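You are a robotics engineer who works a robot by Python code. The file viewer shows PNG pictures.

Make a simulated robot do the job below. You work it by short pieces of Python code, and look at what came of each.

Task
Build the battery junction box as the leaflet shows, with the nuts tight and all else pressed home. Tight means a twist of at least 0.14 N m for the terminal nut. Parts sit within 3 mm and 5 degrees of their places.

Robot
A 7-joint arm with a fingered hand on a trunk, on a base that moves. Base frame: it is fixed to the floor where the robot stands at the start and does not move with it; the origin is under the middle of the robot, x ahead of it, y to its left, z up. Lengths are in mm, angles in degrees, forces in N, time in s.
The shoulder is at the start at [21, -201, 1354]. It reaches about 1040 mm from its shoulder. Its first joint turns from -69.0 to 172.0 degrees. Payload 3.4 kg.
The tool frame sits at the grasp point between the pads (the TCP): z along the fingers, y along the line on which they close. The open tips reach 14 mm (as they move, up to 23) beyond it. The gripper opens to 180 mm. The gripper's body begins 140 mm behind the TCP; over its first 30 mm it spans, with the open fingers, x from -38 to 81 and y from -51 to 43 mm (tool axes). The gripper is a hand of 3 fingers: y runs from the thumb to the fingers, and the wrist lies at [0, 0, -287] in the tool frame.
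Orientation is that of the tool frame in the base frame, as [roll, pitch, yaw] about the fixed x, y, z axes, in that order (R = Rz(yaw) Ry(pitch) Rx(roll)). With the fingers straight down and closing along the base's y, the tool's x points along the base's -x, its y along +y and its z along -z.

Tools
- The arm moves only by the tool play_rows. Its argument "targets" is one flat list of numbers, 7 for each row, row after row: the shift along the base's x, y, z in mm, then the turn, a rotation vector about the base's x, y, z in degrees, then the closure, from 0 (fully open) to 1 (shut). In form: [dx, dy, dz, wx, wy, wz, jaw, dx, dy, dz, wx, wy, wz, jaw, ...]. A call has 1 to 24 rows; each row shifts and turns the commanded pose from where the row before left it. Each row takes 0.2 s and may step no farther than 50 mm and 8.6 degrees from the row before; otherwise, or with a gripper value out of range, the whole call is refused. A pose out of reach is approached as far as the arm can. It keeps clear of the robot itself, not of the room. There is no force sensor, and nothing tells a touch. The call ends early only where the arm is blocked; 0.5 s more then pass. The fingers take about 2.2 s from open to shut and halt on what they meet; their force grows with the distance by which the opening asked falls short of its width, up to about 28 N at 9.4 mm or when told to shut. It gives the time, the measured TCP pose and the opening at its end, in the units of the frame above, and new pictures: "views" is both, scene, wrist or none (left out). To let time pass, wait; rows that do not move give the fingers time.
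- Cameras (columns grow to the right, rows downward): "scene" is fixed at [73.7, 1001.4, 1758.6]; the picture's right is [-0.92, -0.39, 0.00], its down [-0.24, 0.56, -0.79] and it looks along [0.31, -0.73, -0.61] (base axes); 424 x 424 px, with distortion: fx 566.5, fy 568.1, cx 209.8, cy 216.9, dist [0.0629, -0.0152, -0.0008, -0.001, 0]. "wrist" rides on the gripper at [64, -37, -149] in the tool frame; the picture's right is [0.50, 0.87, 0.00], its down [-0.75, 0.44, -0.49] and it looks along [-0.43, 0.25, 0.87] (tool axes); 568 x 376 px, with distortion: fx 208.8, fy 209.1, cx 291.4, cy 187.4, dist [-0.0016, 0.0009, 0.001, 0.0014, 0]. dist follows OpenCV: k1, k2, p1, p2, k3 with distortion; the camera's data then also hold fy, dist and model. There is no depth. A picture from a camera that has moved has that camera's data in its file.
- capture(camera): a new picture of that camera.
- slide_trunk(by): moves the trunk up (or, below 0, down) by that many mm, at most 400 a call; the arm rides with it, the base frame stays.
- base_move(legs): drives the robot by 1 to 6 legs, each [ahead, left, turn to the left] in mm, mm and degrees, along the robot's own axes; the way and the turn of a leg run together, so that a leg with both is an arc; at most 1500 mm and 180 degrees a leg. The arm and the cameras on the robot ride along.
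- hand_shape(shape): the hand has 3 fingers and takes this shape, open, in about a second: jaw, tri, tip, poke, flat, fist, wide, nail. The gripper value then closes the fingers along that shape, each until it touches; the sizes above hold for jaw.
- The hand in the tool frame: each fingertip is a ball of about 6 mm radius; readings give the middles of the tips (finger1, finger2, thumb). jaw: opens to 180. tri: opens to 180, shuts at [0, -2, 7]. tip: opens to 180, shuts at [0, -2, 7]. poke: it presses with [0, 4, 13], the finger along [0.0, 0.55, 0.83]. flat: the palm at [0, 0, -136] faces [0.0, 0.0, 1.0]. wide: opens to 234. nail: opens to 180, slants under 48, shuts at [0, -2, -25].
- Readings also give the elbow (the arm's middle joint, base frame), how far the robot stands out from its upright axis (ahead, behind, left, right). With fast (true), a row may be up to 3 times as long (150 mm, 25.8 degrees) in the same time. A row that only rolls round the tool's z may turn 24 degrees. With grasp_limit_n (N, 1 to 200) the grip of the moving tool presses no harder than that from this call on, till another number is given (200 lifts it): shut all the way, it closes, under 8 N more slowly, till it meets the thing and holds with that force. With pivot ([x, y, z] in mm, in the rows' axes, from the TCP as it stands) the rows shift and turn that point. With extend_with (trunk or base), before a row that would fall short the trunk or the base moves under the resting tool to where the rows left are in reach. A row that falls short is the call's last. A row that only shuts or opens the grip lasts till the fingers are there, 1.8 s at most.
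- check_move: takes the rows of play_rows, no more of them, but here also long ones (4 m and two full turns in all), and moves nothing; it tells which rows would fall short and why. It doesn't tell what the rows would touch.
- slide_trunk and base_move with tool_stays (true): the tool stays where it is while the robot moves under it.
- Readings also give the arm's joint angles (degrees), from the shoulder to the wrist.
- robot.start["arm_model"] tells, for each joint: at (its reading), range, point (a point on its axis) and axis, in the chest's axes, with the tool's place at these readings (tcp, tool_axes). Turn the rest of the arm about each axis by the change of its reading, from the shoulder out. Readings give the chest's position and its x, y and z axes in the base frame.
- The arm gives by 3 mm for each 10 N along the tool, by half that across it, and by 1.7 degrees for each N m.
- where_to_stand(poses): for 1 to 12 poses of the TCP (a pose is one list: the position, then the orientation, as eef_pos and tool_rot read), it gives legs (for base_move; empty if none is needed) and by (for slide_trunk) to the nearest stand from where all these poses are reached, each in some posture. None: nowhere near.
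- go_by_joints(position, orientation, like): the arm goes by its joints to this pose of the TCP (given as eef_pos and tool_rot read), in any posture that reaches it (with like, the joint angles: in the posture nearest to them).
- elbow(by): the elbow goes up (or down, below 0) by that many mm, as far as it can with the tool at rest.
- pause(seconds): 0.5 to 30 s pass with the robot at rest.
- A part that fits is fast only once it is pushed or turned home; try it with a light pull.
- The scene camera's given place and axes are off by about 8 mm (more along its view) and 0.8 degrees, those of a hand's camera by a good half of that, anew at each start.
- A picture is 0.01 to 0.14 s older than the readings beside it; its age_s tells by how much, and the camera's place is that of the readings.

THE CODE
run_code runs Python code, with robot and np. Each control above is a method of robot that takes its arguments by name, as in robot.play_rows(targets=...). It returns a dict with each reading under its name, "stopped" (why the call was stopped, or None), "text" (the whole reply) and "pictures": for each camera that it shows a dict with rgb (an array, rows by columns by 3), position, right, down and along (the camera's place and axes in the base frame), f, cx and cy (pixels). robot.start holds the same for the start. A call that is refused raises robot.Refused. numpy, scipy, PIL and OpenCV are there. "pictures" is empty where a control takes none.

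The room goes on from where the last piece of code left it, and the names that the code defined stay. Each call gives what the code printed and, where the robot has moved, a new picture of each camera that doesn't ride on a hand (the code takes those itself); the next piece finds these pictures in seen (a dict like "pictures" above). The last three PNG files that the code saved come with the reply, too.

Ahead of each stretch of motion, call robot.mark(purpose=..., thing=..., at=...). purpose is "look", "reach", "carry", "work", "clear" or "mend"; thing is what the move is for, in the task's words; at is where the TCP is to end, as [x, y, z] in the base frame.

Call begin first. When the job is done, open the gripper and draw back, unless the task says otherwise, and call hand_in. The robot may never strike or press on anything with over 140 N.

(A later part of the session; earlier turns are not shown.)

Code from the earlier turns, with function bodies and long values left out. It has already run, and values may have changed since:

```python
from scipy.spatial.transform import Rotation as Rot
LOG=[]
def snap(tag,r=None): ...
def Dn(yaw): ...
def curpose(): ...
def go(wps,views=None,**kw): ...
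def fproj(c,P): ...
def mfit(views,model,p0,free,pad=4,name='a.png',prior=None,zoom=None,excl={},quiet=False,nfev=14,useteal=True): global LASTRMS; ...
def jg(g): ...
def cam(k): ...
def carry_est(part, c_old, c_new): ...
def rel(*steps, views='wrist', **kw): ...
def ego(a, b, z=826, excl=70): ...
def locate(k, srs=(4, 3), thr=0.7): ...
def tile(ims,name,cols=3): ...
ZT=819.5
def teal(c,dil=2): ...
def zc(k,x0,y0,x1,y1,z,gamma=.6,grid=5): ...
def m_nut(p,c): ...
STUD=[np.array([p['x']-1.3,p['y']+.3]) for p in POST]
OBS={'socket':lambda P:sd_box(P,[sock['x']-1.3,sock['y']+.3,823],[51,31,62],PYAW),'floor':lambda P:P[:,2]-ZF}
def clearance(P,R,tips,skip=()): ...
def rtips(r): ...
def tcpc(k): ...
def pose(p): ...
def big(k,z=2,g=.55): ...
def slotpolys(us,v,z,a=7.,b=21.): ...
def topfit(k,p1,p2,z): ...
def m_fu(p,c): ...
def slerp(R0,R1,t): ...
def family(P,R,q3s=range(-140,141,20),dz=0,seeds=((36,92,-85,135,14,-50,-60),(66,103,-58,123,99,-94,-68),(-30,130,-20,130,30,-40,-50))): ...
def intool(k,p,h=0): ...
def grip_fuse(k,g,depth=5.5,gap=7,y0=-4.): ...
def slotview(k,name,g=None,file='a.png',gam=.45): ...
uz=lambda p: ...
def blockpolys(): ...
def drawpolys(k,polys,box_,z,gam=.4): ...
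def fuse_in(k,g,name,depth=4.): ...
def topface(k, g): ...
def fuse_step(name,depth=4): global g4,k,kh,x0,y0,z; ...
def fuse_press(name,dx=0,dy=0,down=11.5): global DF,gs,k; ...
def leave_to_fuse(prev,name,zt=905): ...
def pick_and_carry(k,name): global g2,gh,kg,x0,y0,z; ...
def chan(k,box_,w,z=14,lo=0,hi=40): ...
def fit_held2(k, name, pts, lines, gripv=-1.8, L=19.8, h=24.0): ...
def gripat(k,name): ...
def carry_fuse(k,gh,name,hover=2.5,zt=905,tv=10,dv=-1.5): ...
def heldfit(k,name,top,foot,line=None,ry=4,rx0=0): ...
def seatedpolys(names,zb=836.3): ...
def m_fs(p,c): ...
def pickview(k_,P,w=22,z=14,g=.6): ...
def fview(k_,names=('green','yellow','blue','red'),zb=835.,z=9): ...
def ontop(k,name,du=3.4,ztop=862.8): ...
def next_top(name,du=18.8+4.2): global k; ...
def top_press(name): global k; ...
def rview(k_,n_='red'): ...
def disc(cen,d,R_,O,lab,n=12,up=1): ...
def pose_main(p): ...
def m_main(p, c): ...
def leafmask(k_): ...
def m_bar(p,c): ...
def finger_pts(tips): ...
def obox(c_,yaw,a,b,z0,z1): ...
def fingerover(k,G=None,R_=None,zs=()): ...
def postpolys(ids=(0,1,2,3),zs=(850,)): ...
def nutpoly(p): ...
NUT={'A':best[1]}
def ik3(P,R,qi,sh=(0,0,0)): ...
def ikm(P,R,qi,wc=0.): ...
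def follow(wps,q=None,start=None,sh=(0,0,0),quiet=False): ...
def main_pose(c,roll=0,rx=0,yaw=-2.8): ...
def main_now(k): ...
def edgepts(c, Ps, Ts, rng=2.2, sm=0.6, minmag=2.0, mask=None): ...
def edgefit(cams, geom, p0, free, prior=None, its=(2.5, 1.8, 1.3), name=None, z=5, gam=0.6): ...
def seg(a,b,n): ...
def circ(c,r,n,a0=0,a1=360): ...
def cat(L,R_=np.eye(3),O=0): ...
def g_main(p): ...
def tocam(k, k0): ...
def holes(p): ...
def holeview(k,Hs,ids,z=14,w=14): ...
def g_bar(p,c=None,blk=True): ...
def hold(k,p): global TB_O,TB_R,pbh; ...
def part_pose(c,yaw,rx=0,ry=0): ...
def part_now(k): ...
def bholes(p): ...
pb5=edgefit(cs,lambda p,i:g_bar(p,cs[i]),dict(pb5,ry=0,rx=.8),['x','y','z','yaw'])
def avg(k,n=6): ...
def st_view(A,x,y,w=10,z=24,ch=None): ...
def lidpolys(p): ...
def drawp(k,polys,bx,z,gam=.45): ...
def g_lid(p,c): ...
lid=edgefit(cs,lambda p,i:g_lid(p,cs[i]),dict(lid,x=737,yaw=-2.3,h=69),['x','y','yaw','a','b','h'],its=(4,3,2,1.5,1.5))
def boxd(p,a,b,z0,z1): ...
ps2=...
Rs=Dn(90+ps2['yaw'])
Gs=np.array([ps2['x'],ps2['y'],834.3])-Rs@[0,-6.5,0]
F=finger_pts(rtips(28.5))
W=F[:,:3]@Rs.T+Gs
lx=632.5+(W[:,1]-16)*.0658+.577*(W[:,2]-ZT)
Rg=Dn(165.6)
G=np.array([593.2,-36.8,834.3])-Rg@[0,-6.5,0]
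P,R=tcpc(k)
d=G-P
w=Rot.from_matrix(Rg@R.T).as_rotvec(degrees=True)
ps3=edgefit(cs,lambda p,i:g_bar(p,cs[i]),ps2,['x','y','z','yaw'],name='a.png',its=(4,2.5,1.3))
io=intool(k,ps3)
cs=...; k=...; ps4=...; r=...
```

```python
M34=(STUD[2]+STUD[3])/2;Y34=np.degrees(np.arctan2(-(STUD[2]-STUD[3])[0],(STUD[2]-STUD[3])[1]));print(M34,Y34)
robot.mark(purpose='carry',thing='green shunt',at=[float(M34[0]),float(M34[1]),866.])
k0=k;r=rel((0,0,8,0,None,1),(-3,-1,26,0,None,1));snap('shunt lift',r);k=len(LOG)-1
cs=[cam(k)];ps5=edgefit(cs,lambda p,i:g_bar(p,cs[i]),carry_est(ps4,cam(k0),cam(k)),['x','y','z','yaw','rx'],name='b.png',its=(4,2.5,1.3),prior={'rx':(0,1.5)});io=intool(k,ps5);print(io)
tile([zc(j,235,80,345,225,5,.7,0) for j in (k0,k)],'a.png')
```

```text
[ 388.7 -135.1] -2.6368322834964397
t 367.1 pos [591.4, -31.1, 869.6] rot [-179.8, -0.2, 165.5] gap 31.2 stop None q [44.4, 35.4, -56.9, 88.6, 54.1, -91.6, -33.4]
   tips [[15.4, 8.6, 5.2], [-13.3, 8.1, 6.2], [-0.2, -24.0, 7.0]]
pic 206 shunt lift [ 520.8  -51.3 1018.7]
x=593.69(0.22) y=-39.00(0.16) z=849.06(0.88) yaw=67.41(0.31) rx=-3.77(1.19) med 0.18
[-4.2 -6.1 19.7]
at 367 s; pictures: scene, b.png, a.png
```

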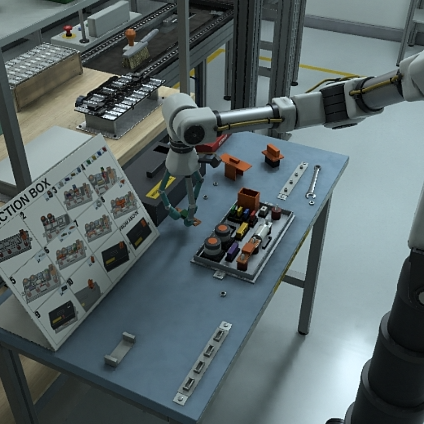

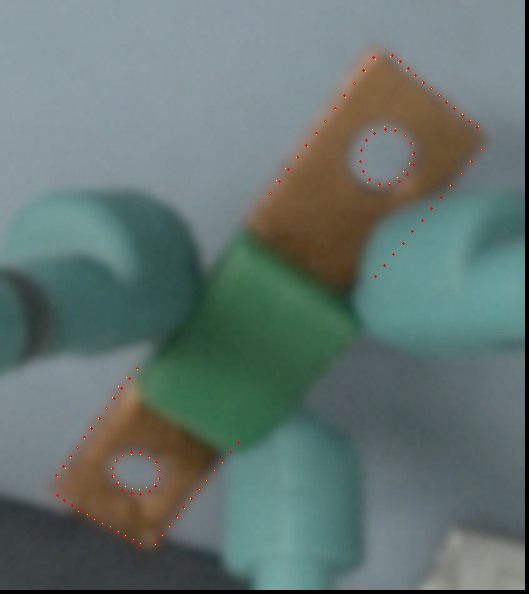

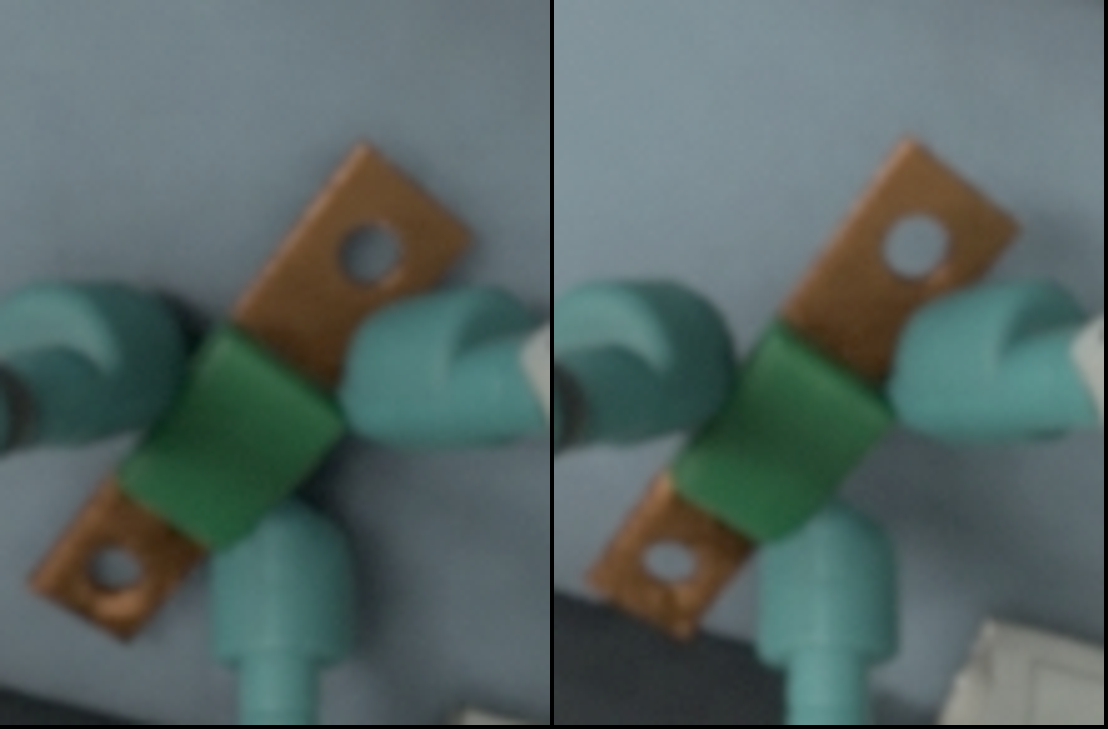

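```python
def chroma(k):
    c=dict(cam(k));a=c['rgb'].astype('f4');s=(a[...,0]-a[...,2]+6)/(a.sum(2)/3+30);c['rgb0']=c['rgb'];c['rgb']=np.clip(110+150*s,0,255)[...,None].repeat(3,2).astype('u1');return c
def barfit(k,p,free,**kw):
    c=chroma(k);m=teal(LOG[k],2)>0;c['rgb']=c['rgb'].copy();c['rgb'][m]=LOG[k]['rgb'][m];return edgefit([c],lambda p,i:g_bar(p,c),p,free,**kw)
pa=barfit(205,dict(ps4,z=820,rx=0),['x','y','yaw','w','e','dh'],its=(2.5,1.6,1.2));print(intool(205,pa))
pa2=barfit(205,pa,['x','y','z','yaw','rx'],its=(1.6,1.2));print(intool(205,pa2))
pc=barfit(206,carry_est(pa,cam(205),cam(206)),['x','y','z','yaw','rx'],its=(3,2,1.3),name='a.png');print(intool(206,pc))
```

```text
x=595.76(0.08) y=-36.64(0.09) yaw=68.15(0.16) w=21.25(0.21) e=11.39(0.09) dh=8.94(0.22) med 0.17
[-3.1 -6.5 14.7]
x=595.58(0.24) y=-36.74(0.12) z=820.82(0.90) yaw=68.33(0.21) rx=1.09(0.91) med 0.17
[-2.9 -6.7 13.9]
x=592.94(0.20) y=-39.73(0.15) z=852.85(0.92) yaw=68.79(0.27) rx=-0.91(1.00) med 0.19
[-3.7 -7.  16. ]
at 367 s; pictures: a.png
```

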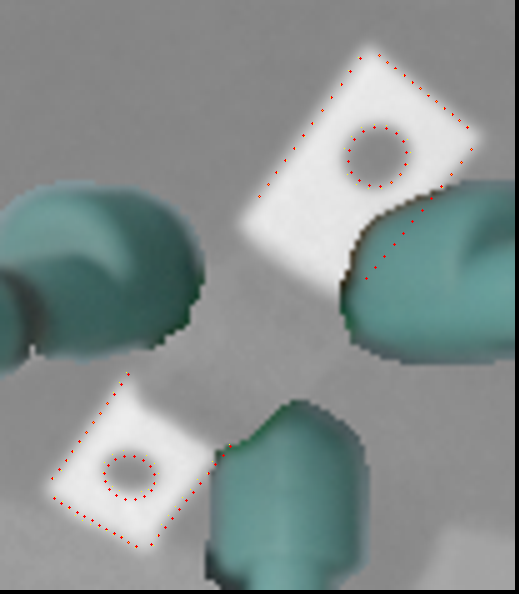

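```python
pc=barfit(206,dict(pc,rx=-1),['x','y','z','yaw'],its=(1.6,1.3));hold(206,pc)
G,Rg=part_pose(np.r_[M34,879],Y34+180);print(G,Rot.from_matrix(Rg).as_euler('xyz',degrees=True));P,R=curpose()
print('clear at seat',clearance(G-[0,0,26],Rg,rtips(28),skip=('post3','post4')))
wps=[([575,-40,906],slerp(R,Rg,.08),None,45),([470,-95,916],slerp(R,Rg,.6),None,45),(G+[8,4,12],Rg,None,40),(G,Rg,None,20)]
follow([('w%d'%i,w[0],w[1]) for i,w in enumerate(wps)])
r=go(wps,views='wrist');snap('shunt over',r);k=len(LOG)-1;A=avg(k,3);locate(k);big(k).save('c.png')
ps6=barfit(k,part_now(k),['x','y','yaw'],name='a.png',its=(3,2,1.3));print(ps6['z'],ps6['rx'],ps6['ry'],intool(k,ps6),bholes(ps6),STUD[3],STUD[2]);holeview(k,bholes(ps6),(3,2))
```

```text
x=592.96(0.13) y=-39.71(0.10) z=852.66(0.54) yaw=68.76(0.14) med 0.23
in tool [-3.7 -7.  16.1]
[ 382.  -138.9  895.2] [-179.9   -1.2  -85.9]
clear at seat [('stud4', np.float64(5.002687734934493)), ('fuses', np.float64(10.610492072531265)), ('block', np.float64(13.321129136212555))]
  w0           [ 45.  40. -56.  95.  57. -94. -40.] err 0.0
  w1           [ 40.  59. -61. 117.  62. -88. -89.] err 0.0
  w2           [  35.   73.  -65.  128.   60.  -77. -129.] err 0.0
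  w3           [  34.   74.  -66.  128.   59.  -75. -129.] err 0.0
t 370.9 pos [381.4, -140.7, 894.1] rot [179.9, -1.0, -85.7] gap 31.9 stop None q [33.6, 73.7, -65.7, 128.3, 58.4, -76.7, -128.7]
   tips [[15.3, 8.5, 5.7], [-15.1, 7.2, 6.0], [-0.2, -24.0, 7.0]]
pic 207 shunt over [ 421.9 -201.1 1045.1]
locate 207 [-0.18, 0.11, 0.69, -0.04, -0.33, -0.18] tabR:0.5 nut1:0.9 pk6:0.4 pc0:0.3 pc5:0.6 stud1:1.0 stud2:1.5
x=388.25(0.11) y=-137.64(0.15) yaw=176.94(0.17) med 0.04
877.8366509448879 -0.42932725332682536 0.09722813122385472 [-3.8 -7.5 16.1] [array([ 386.4, -172.6,  878.8]), array([ 390.1, -102.7,  879.3])] [ 387.1 -170.3] [390.4 -99.9]
at 371 s; pictures: scene, c.png, a.png, b.png
```

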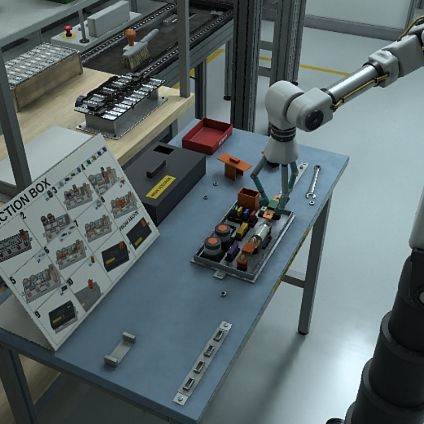

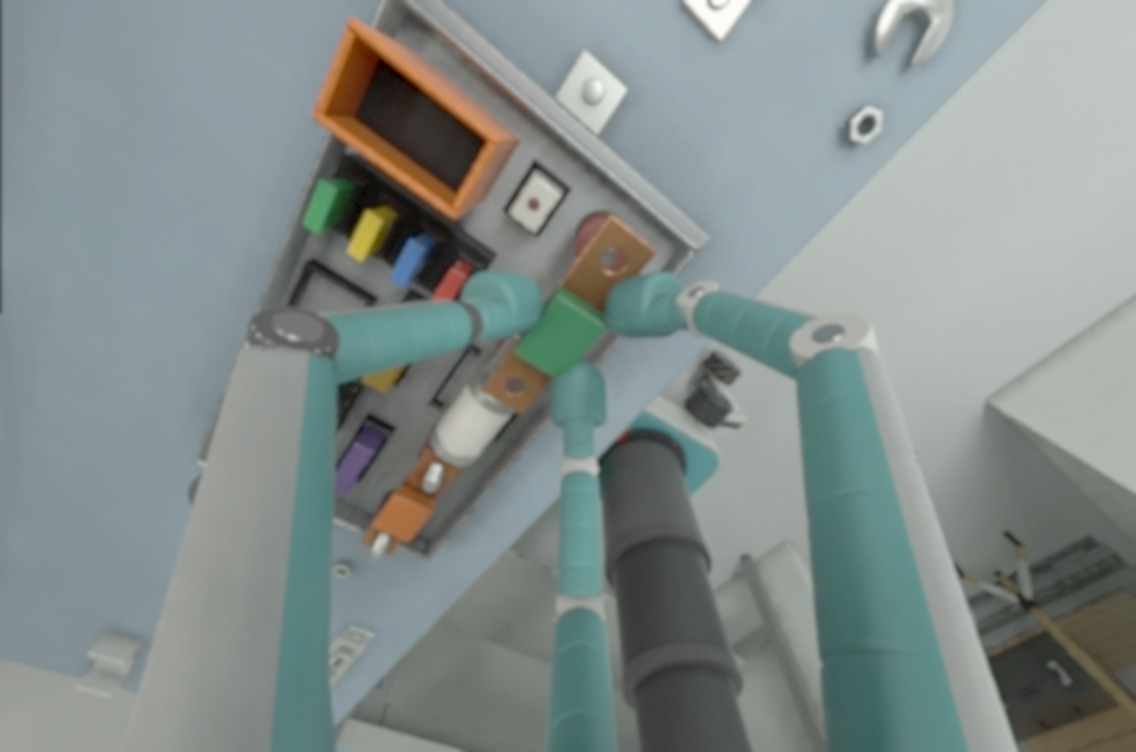

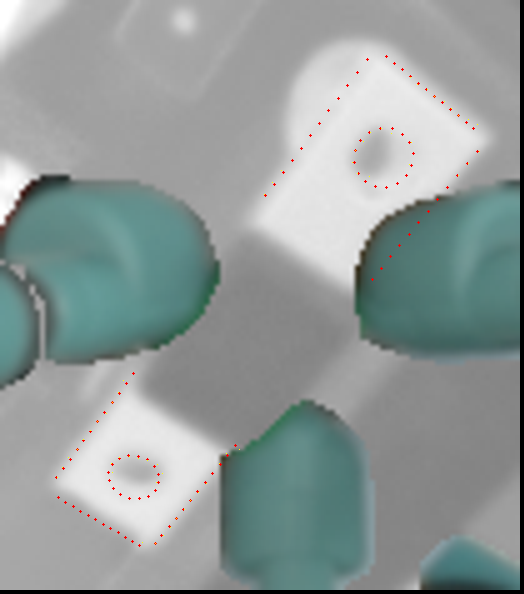

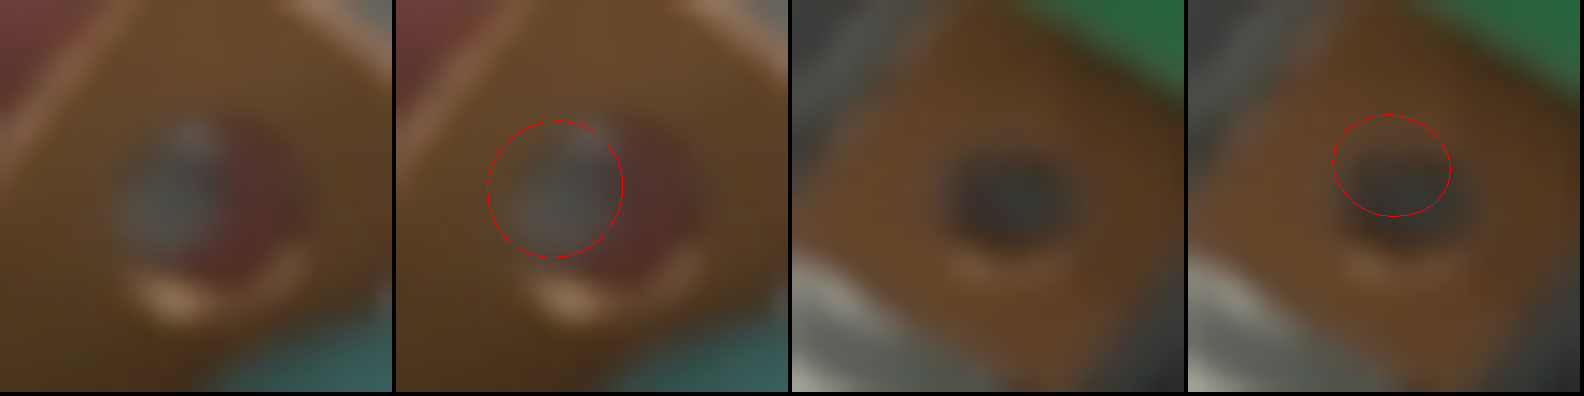

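```python
hold(k,ps6);G,Rg=part_pose(np.r_[M34+[0,.2],872.3],Y34+180,rx=ps6['rx'],ry=ps6['ry']);P,R=tcpc(k);d=G-P;w=Rot.from_matrix(Rg@R.T).as_rotvec(degrees=True);print(d,w)
r=rel((*d,w,None,2));snap('shunt low',r);k=len(LOG)-1;A=avg(k,5);locate(k)
ps7=barfit(k,part_now(k),['x','y','yaw'],name='b.png',its=(3,2,1.3));print(ps7['z'],intool(k,ps7),bholes(ps7),STUD[3],STUD[2])
uv=fproj(cam(k),np.array(bholes(ps7)));print(uv,fproj(cam(k),np.array([np.r_[STUD[3],869.5],np.r_[STUD[2],869.5]])));tile(st_view(A,*uv[0].round().astype(int))+st_view(A,*uv[1].round().astype(int)),'a.png',3)
```

```text
in tool [-3.8 -7.5 16.1]
[ 0.5  2.7 -5.5] [-0.  -0.   0.4]
t 371.7 pos [381.8, -137.2, 889.1] rot [179.9, -1.1, -85.2] gap 31.9 stop None q [33.4, 72.7, -66.0, 127.7, 57.8, -76.7, -128.9]
   tips [[15.3, 8.5, 5.7], [-15.1, 7.2, 6.0], [-0.2, -24.0, 7.0]]
pic 208 shunt low [ 424.3 -194.7 1040.1]
locate 208 [0.42, -0.27, 0.17, -0.0, -0.13, -0.06] tabR:0.8 nut1:1.4 pk6:0.7 pc0:0.3 pc5:0.4 stud1:1.0 stud2:0.5
x=389.61(0.10) y=-134.20(0.16) yaw=178.69(0.16) med 0.02
872.9367481284379 [-2.7 -7.5 16.2] [array([ 388.8, -169.2,  874.1]), array([390.4, -99.2, 874.3])] [ 387.1 -170.3] [390.4 -99.9]
[[306.4 126.6]
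 [257.8 191.6]] [[308.5 125.4]
 [258.9 188.4]]
at 372 s; pictures: scene, b.png, a.png
```

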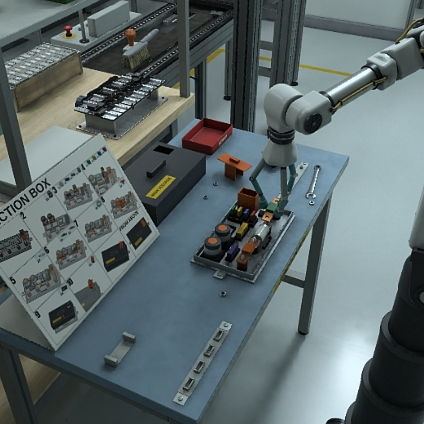

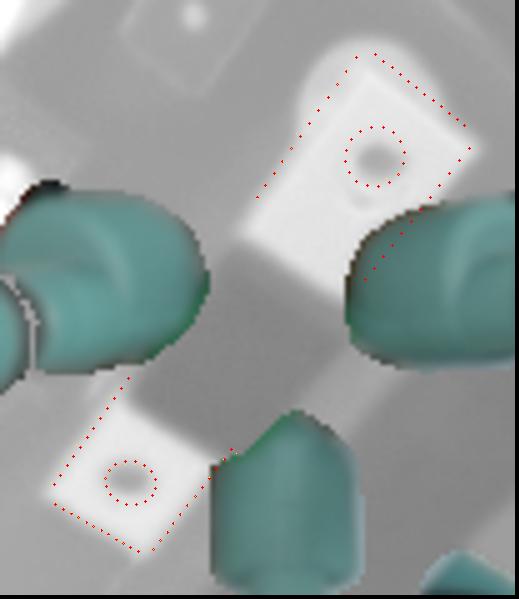

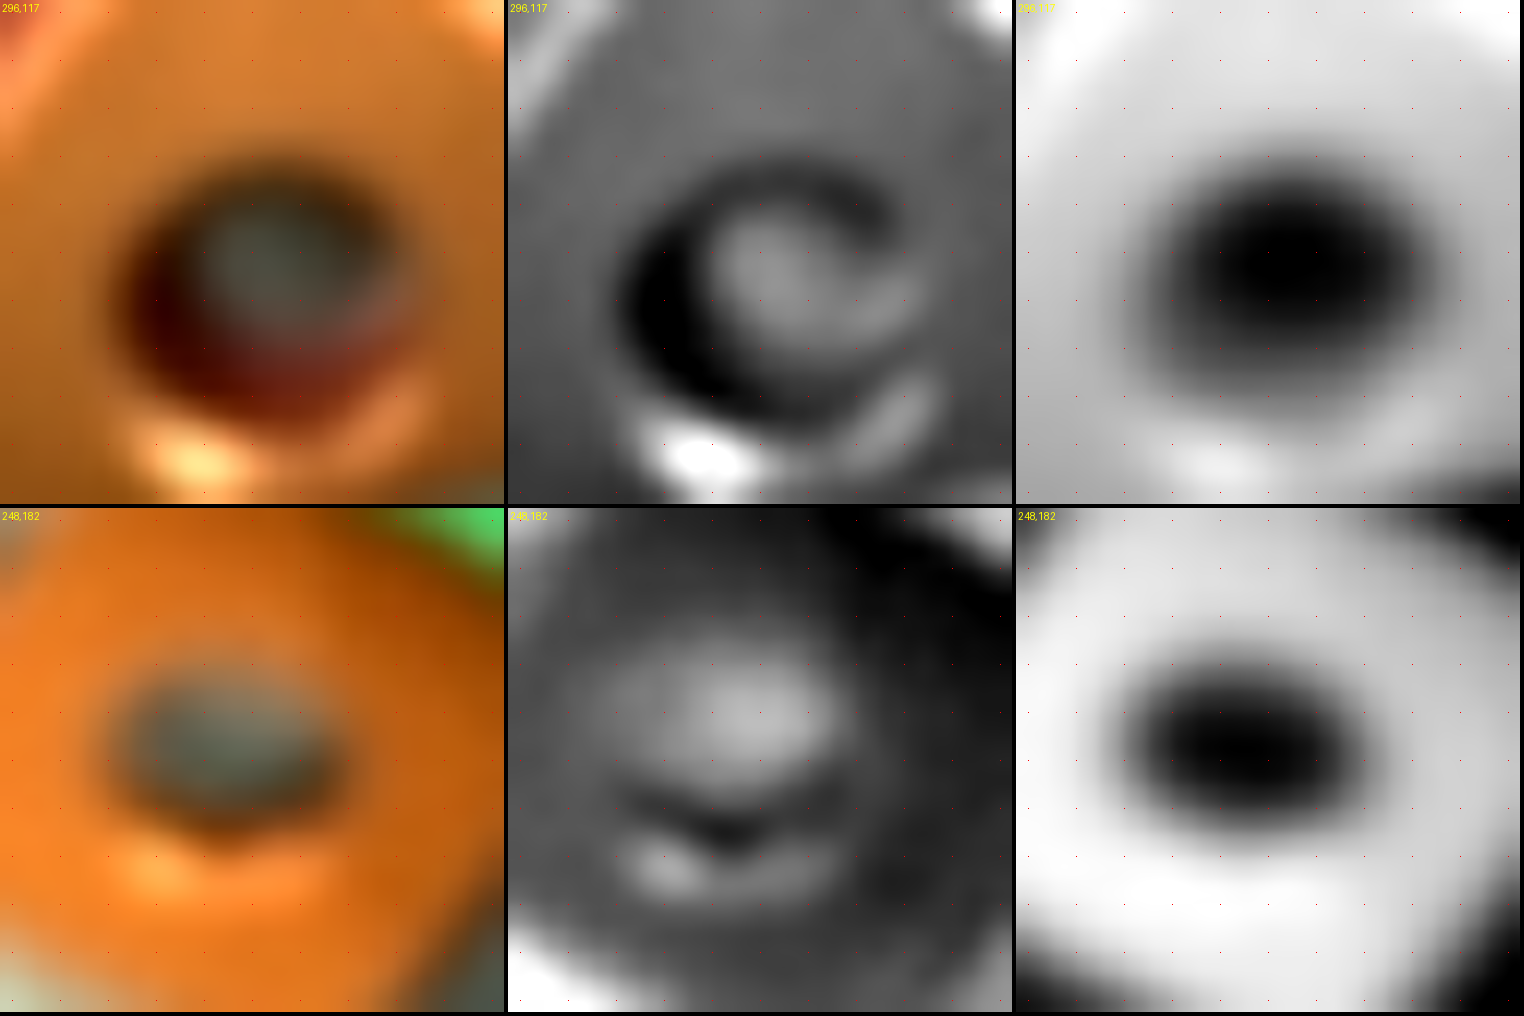

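```python
r=rel((-.7,-1.6,-1.4,0,None,1));snap('shunt low2',r);k=len(LOG)-1;A=avg(k,5);locate(k);ego(k-1,k)
pn=part_now(k);print(pn['z'],bholes(pn),STUD[3],STUD[2])
uv=fproj(cam(k),np.array(bholes(pn)));print(uv,fproj(cam(k),np.array([np.r_[STUD[3],869.5],np.r_[STUD[2],869.5]])));tile(st_view(A,306,127)+st_view(A,258,192),'a.png',3)
```

```text
t 372.2 pos [382.3, -139.1, 888.0] rot [179.9, -1.1, -85.2] gap 31.9 stop None q [33.3, 72.8, -66.0, 127.5, 57.7, -76.4, -129.0]
   tips [[15.3, 8.5, 5.7], [-15.1, 7.2, 6.0], [-0.2, -24.0, 7.0]]
pic 209 shunt low2 [ 423.8 -196.9 1038. ]
locate 209 [0.28, 0.02, 0.07, -0.02, -0.29, -0.05] tabR:0.9 nut1:1.0 pk6:0.6 pc0:0.2 pc5:0.5 stud1:0.8 stud2:0.5
ego 208->209 TCP shift [-0.08, -1.65, -1.68] turn [0.06, 0.09, -0.05] n 84 med 0.14
871.0898371826542 [array([ 387.7, -169.7,  872.2]), array([391. , -99.8, 872.5])] [ 387.1 -170.3] [390.4 -99.9]
[[306.4 128.5]
 [256.5 192. ]] [[307.2 127.5]
 [257.6 190.6]]
at 372 s; pictures: scene, a.png
```

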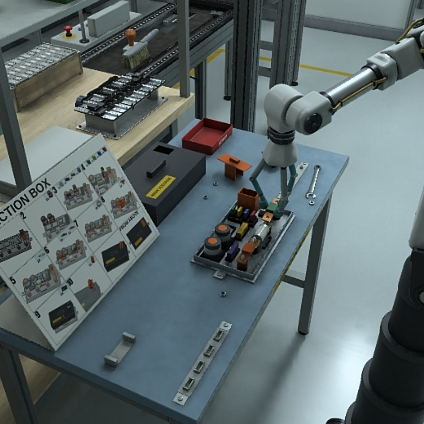

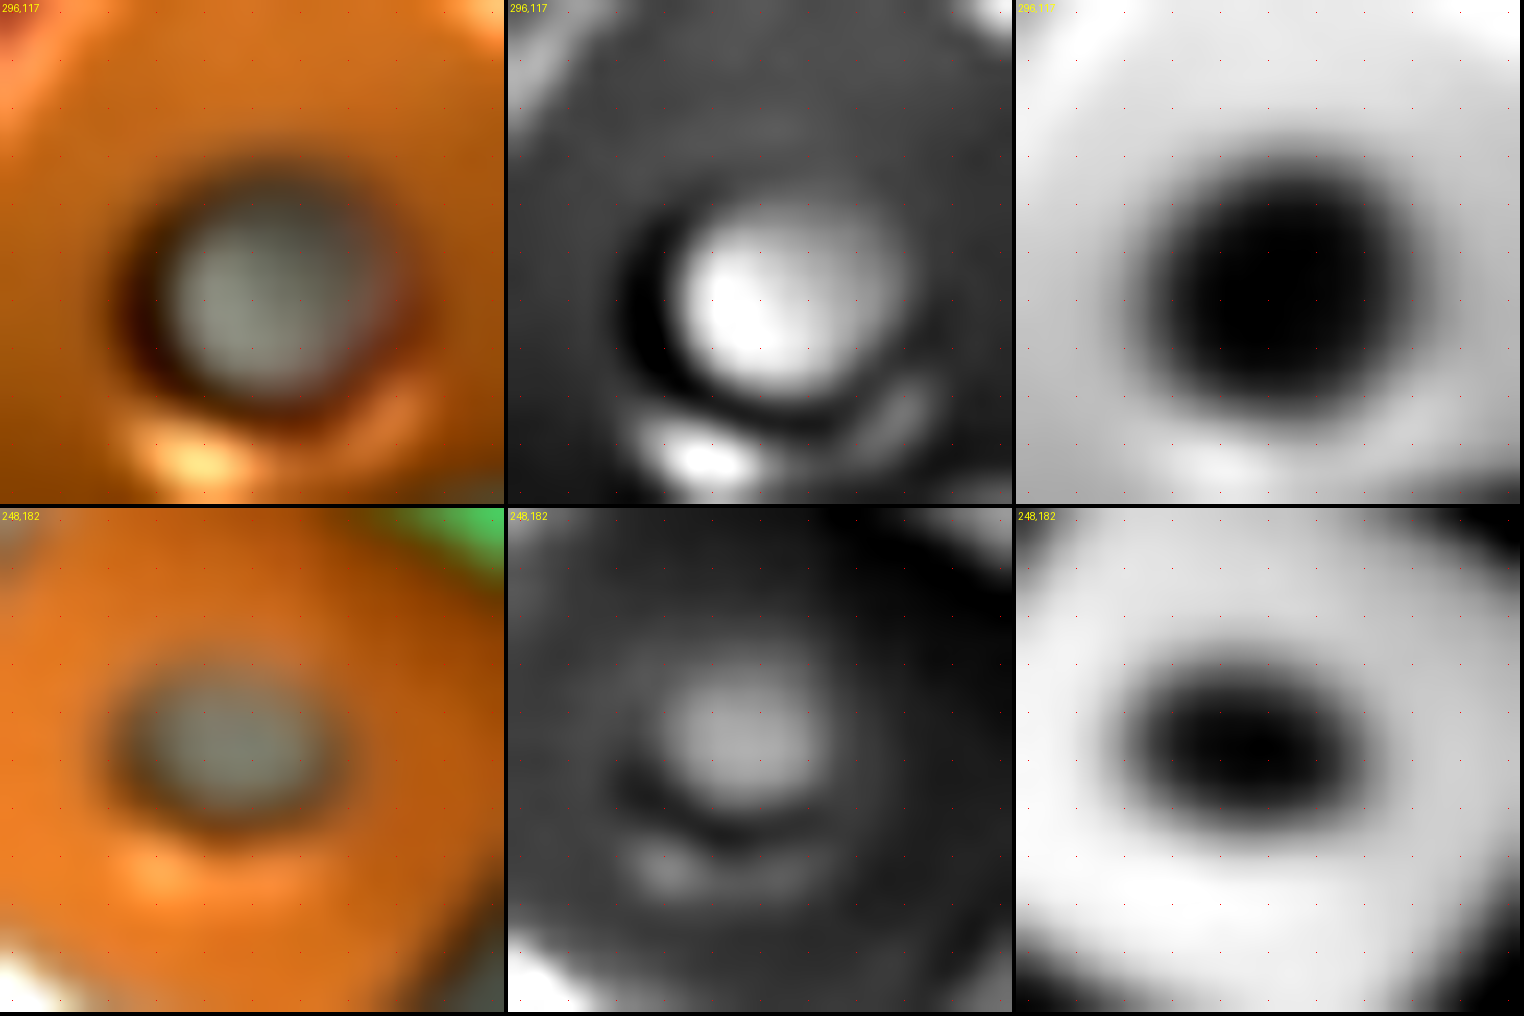

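```python
r=rel((-.2,-.2,-3.5,0,None,1),(0,0,-4,0,None,1));snap('shunt enter',r);k=len(LOG)-1;A=avg(k,2)
tile(st_view(A,306,127,12,16)[:1]+st_view(A,258,192,12,16)[:1]+[zc(j,235,90,345,220,4,.7,0) for j in (k-1,k)],'a.png',4)
```

```text
t 373.0 pos [382.4, -138.5, 881.2] rot [179.9, -1.1, -85.2] gap 31.9 stop None q [32.8, 72.4, -66.4, 126.7, 56.9, -75.8, -129.1]
   tips [[15.3, 8.5, 5.7], [-15.1, 7.2, 6.0], [-0.2, -24.0, 7.0]]
pic 210 shunt enter [ 423.  -197.  1030.6]
at 373 s; pictures: scene, a.png
```

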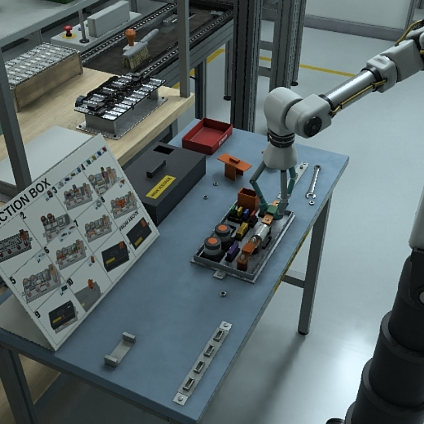

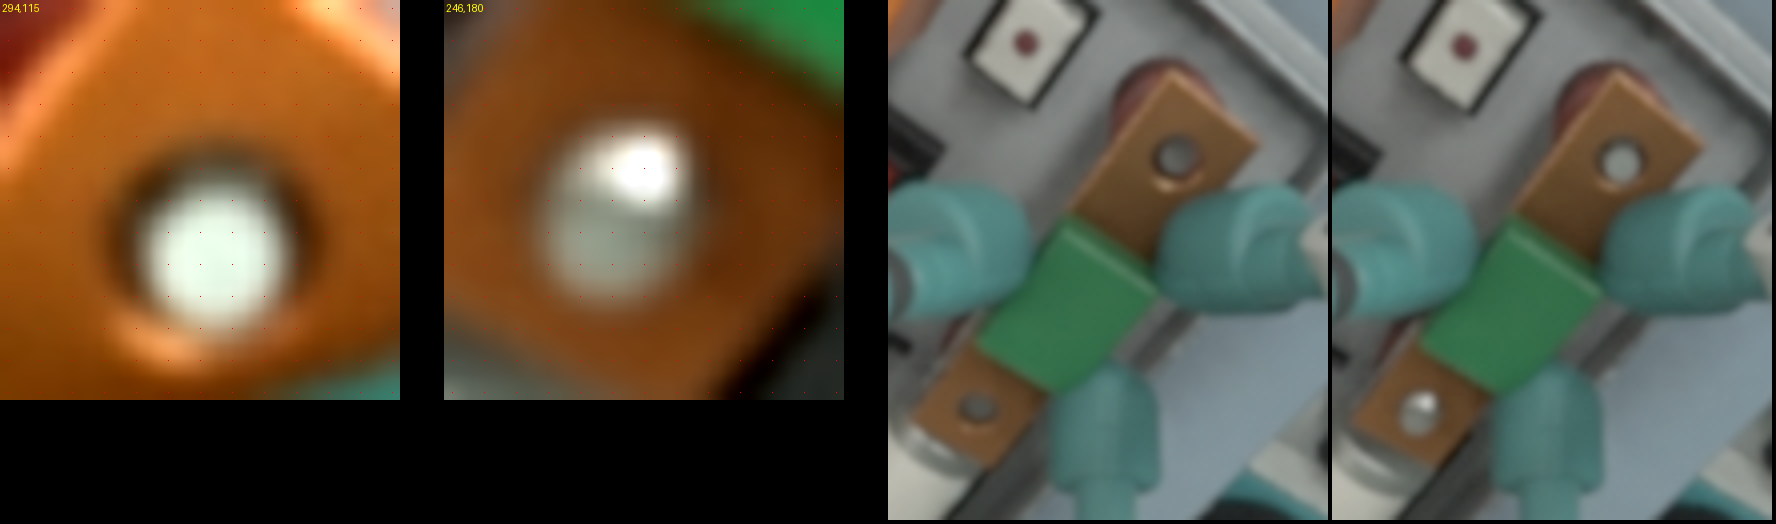

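```python
r=rel((0,-.3,-6,0,None,1),(0,0,-4,0,None,1),(0,0,-3.5,0,None,1));snap('shunt seated',r)
P,R=curpose();robot.mark(purpose='clear',thing='green shunt',at=[float(x) for x in P+[0,0,36]])
r=rel((0,0,0,0,jg(43),2),(0,0,12,0,None,1),(0,0,26,0,None,1));snap('shunt released',r);k=len(LOG)-1;avg(k,3);locate(k)
tile([big(k-1),big(k)],'c.png',1)
```

```text
t 373.9 pos [381.7, -139.3, 867.8] rot [179.9, -1.1, -85.2] gap 32.0 stop None q [31.9, 71.6, -67.0, 125.3, 55.8, -74.6, -129.3]
   tips [[15.3, 8.5, 5.7], [-14.4, 7.4, 6.0], [-0.2, -24.0, 7.0]]
pic 211 shunt seated [ 423.6 -197.5 1018.5]
t 375.9 pos [381.8, -141.5, 904.3] rot [-179.9, -1.2, -85.2] gap 43.1 stop None q [34.1, 74.2, -64.9, 129.2, 59.3, -77.5, -129.1]
   tips [[23.2, 13.7, 7.5], [-23.8, 13.5, 7.1], [0.2, -29.6, 8.7]]
pic 212 shunt released [ 422.  -198.6 1055.2]
locate 212 [-0.27, -1.11, 0.8, 0.03, -0.23, -0.05] tabR:0.6 nut1:1.1 pk1:0.6 pk6:0.5 pc0:0.4 pc3:0.4 pc5:0.6 stud1:0.8 stud2:0.7
at 376 s; pictures: scene, c.png
```

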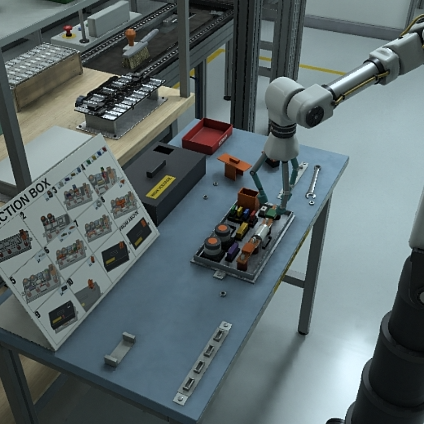

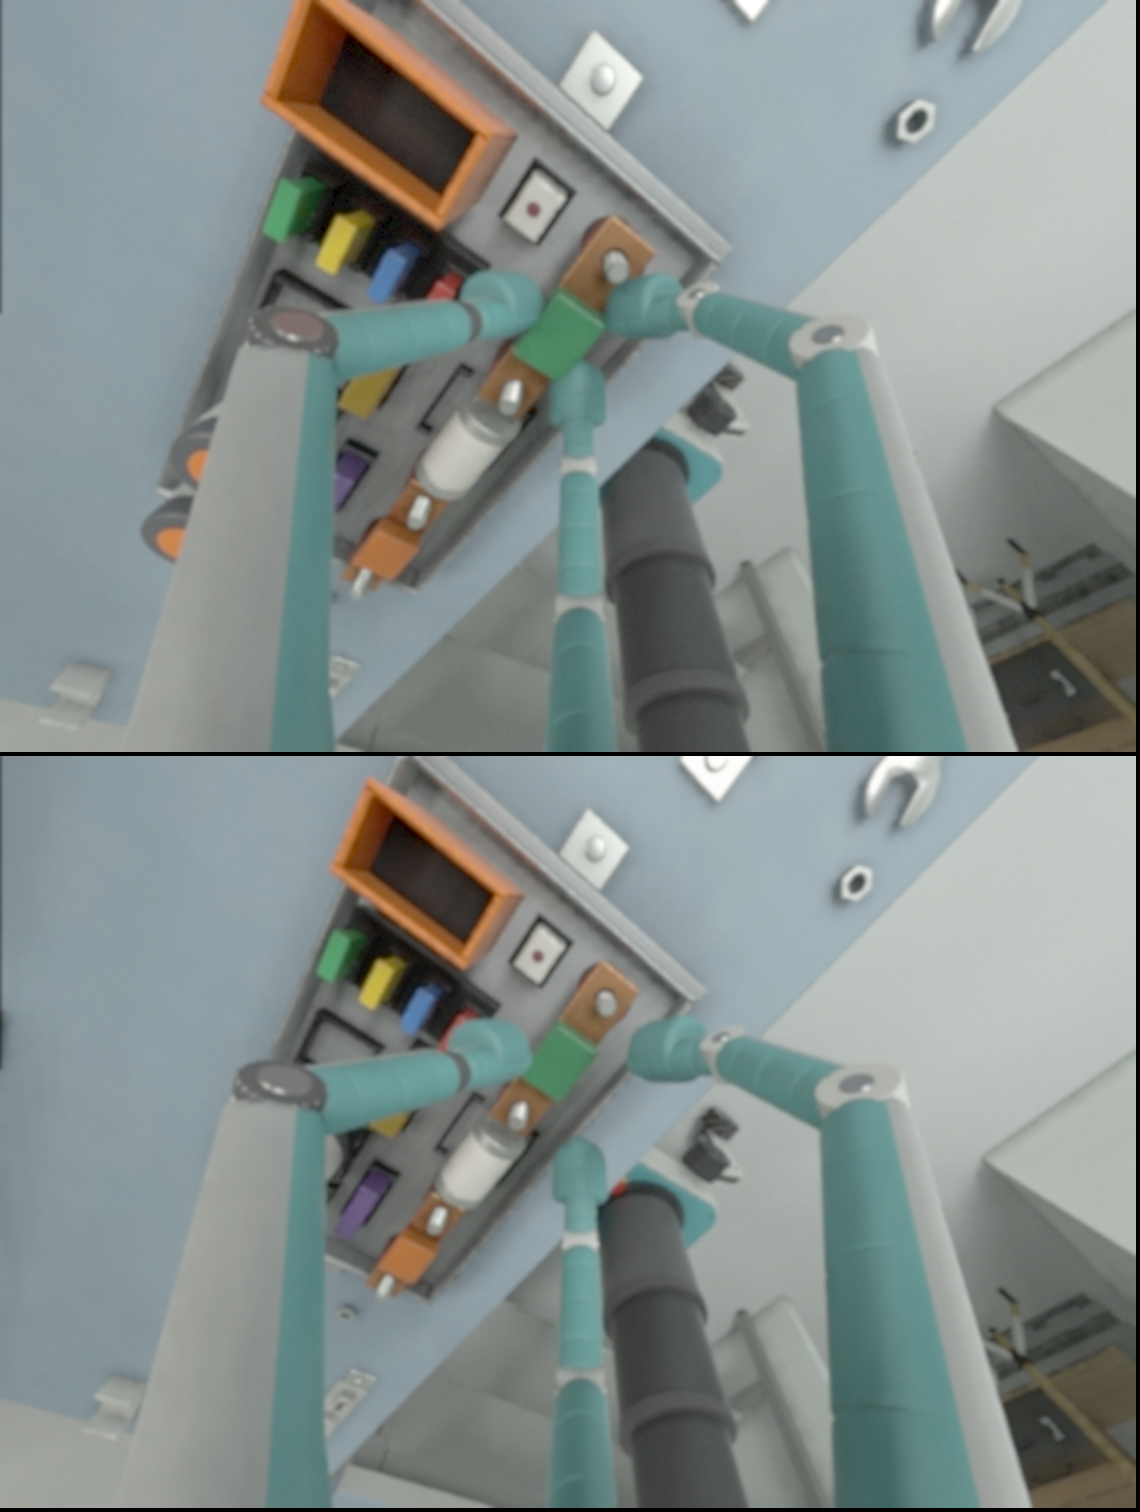

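```python
for j in range(172,184): print(j,LOG[j]['tag'],LOG[j]['eef'],LOG[j]['tips'].tolist())
tile([zc(j,250,125,330,205,5,.5,0) for j in range(176,184)],'a.png',4)
tile([zc(203,310,230,420,376,7,.8,0),zc(212,285,100,325,145,16,.7,0),zc(212,240,160,280,200,16,.7,0)],'b.png',3)
print(NUT)
```

```text
172 red after nudge [ 414.2 -112.7  881.3] [[3.8, 2.1, 6.2], [-2.9, 3.4, 7.1], [0.8, -3.9, 5.2]]
173 on red [ 441.1 -119.4  877. ] [[3.8, 2.1, 6.2], [-2.9, 3.4, 7.1], [0.8, -3.9, 5.2]]
174 red righted [ 437.9 -117.1  877.5] [[3.8, 2.1, 6.2], [-2.9, 3.4, 7.1], [0.8, -3.9, 5.2]]
175 red top press 2 [ 440.2 -118.3  876.6] [[3.8, 2.1, 6.2], [-2.9, 3.4, 7.1], [0.8, -3.9, 5.2]]
176 fuses done [ 427.2 -101.5  908. ] [[3.8, 2.1, 6.2], [-2.9, 3.4, 7.1], [0.8, -3.9, 5.2]]
177 over inner nut [ 377.4 -126.6  886.7] [[15.5, 9.0, 6.4], [-14.5, 8.3, 6.6], [0.0, -17.2, 7.4]]
178 near inner nut [ 380.7 -124.9  850.5] [[15.5, 9.0, 6.4], [-14.9, 9.3, 6.8], [0.0, -17.2, 7.4]]
179 inner nut gripped [ 382.  -125.   842.9] [[5.9, 1.9, 5.1], [-6.7, 3.6, 5.4], [0.2, -6.9, 4.4]]
180 above inner nut [ 384.8 -121.8  905.9] [[5.9, 1.9, 5.1], [-6.7, 3.6, 5.4], [0.2, -6.9, 4.4]]
181 nut over table [404.9 149.4 846.8] [[5.9, 1.9, 5.1], [-6.7, 3.6, 5.4], [0.2, -6.9, 4.4]]
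182 nut on table [405.8 151.  836.6] [[5.9, 1.9, 5.1], [-6.7, 3.6, 5.4], [0.2, -6.9, 4.4]]
183 nut set down [405.6 150.7 850.1] [[17.8, 10.2, 6.3], [-17.0, 10.6, 6.7], [0.1, -19.0, 7.1]]
{'A': {'x': 408.30755353123266, 'y': 150.46731641089877, 'z': 819.5, 'yaw': 9.847608884016594, 'af': 13.2, 'h': 6, 'd': 9.119799016005613}}
at 376 s; pictures: a.png
```

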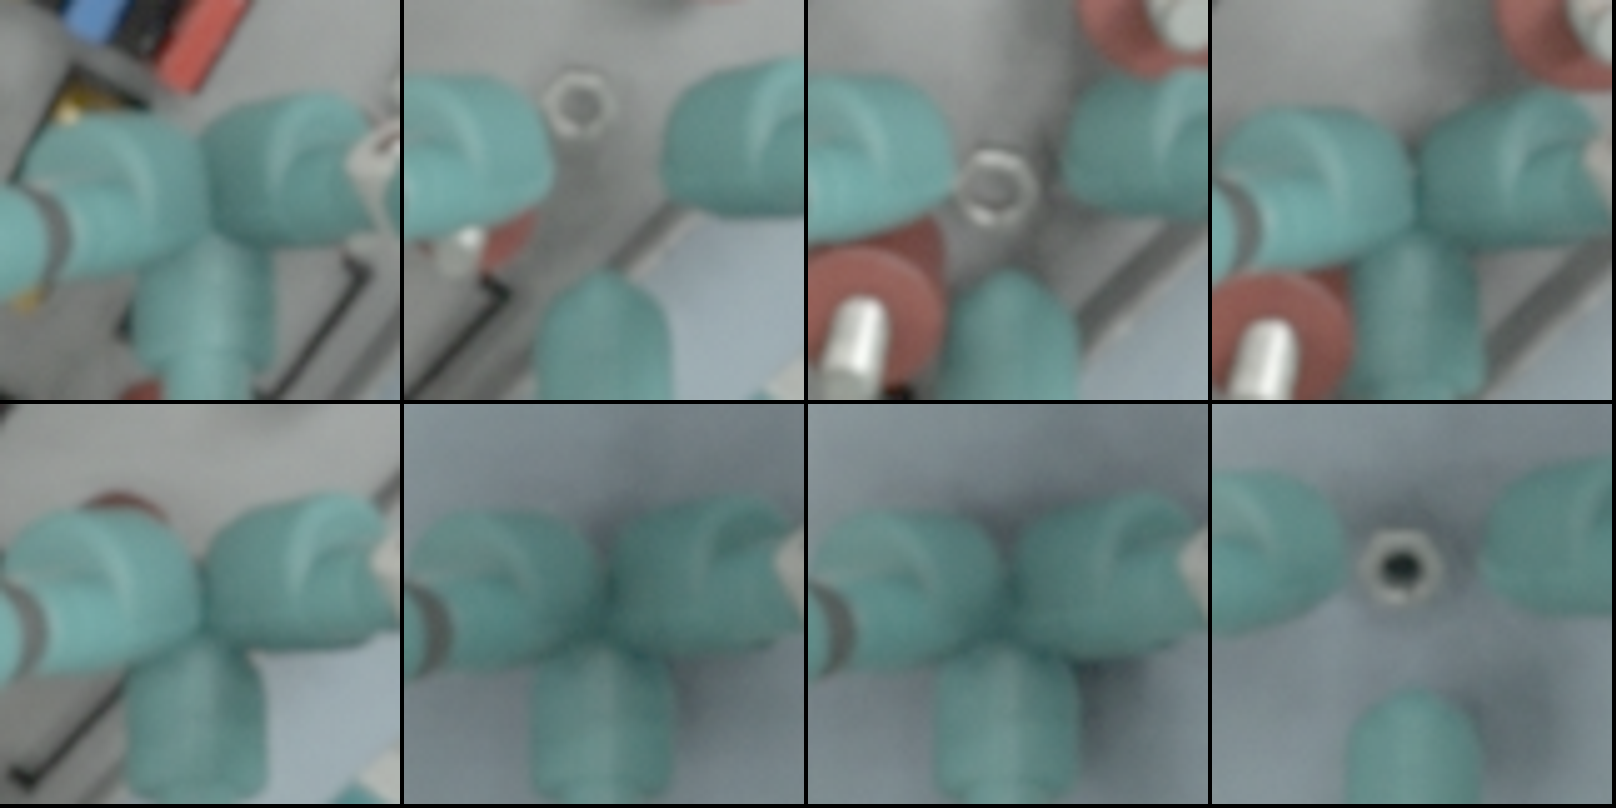

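```python
def g_nut(p,c=None):
    R_,O=pose(p);a=p['af']/2;rv=a/np.cos(np.pi/6);L=[];cl_=R_.T@(c['position']-O)
    for i in range(6):
        t0,t1=np.radians([60*i,60*i+60]);n=np.array([np.cos((t0+t1)/2),np.sin((t0+t1)/2)]);z=p['h']
        A=np.array([rv*np.cos(t0),rv*np.sin(t0),z]);B=np.array([rv*np.cos(t1),rv*np.sin(t1),z]);L.append(seg(A+(B-A)*.2,A+(B-A)*.8,5))
    L.append(circ((0,0,p['h']-.2),p['d']/2,14));return cat(L,R_,O)
for nm,xy,ks in (('B',(310,-273),(211,212,209)),('C',(600,-182),(203,204,206)),('D',(598,-253),(203,)),('A',(408.3,150.5),(183,194,195))):
    best=None
    for y0 in (0,20,40):
        p=mfit([cam(j) for j in ks],m_nut,dict(NUT['A'],x=xy[0],y=xy[1],yaw=y0,h=6.3,d=8.3),['x','y','yaw'],quiet=True,name='a.png')
    NUT[nm+'m']=p
    p=mfit([cam(j) for j in ks],m_nut,p,['x','y','yaw','af','h','d'],name='n%s.png'%nm);NUT[nm+'m']=p
for sh in ((-72,-132,0),(-45,-195,0)):
    print(sh);P,R=curpose()
    follow([('nutB',[310,-273,836],Dn(270)),('s4',[387,-170,890],Dn(300)),('s1',[398,54,890],Dn(300)),('nutA',[408,150,836],Dn(300)),('nutD',[598,-253,836],Dn(280)),('plug',[484,-428,870],Dn(235))],start=(P+sh,R),sh=sh)
```

```text
x=311.05(0.23) y=-273.74(0.16) yaw=49.12(0.99) af=9.73(0.17) h=3.79(0.62) d=3.00(1.16) rms 27.20
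x=599.42(0.11) y=-181.13(0.20) yaw=66.09(0.96) af=13.40(0.12) h=5.83(0.25) d=8.44(0.11) rms 8.86
x=598.84(0.14) y=-251.83(0.38) yaw=16.34(1.48) af=13.10(0.15) h=7.45(0.35) d=8.23(0.16) rms 7.97
x=406.51(0.09) y=150.29(0.13) yaw=9.81(1.38) af=13.58(0.13) h=6.86(0.14) d=8.01(0.17) rms 13.29
(-72, -132, 0)
  nutB         [  29.   70.  -68.  121.   54.  -70. -127.] err 0.0
  s4           [  44.   55.  -70.  118.   59.  -85. -151.] err 0.0
  s1           [  48.   26.  -76.  109.   53.  -95. -134.] err 0.0
  nutA         [  48.   12.  -81.   92.   49.  -90. -133.] err 0.0
  nutD         [  57.   31.  -68.   57.   65.  -77. -167.] err 0.0
  plug         [  45.   57.  -58.   78.   69.  -78. -128.] err 0.0
(-45, -195, 0)
  nutB         [  28.   66.  -70.  127.   48.  -75. -118.] err 0.0
  s4           [  43.   50.  -72.  122.   55.  -89. -142.] err 0.0
  s1           [  48.   19.  -78.  108.   51.  -98. -128.] err 0.0
  nutA         [  48.    5.  -83.   89.   48.  -91. -129.] err 0.0
  nutD         [  54.   33.  -69.   70.   62.  -80. -156.] err 0.0
  plug         [  40.   59.  -58.   92.   66.  -79. -117.] err 0.0
at 376 s; pictures: nD.png, a.png, nA.png
```

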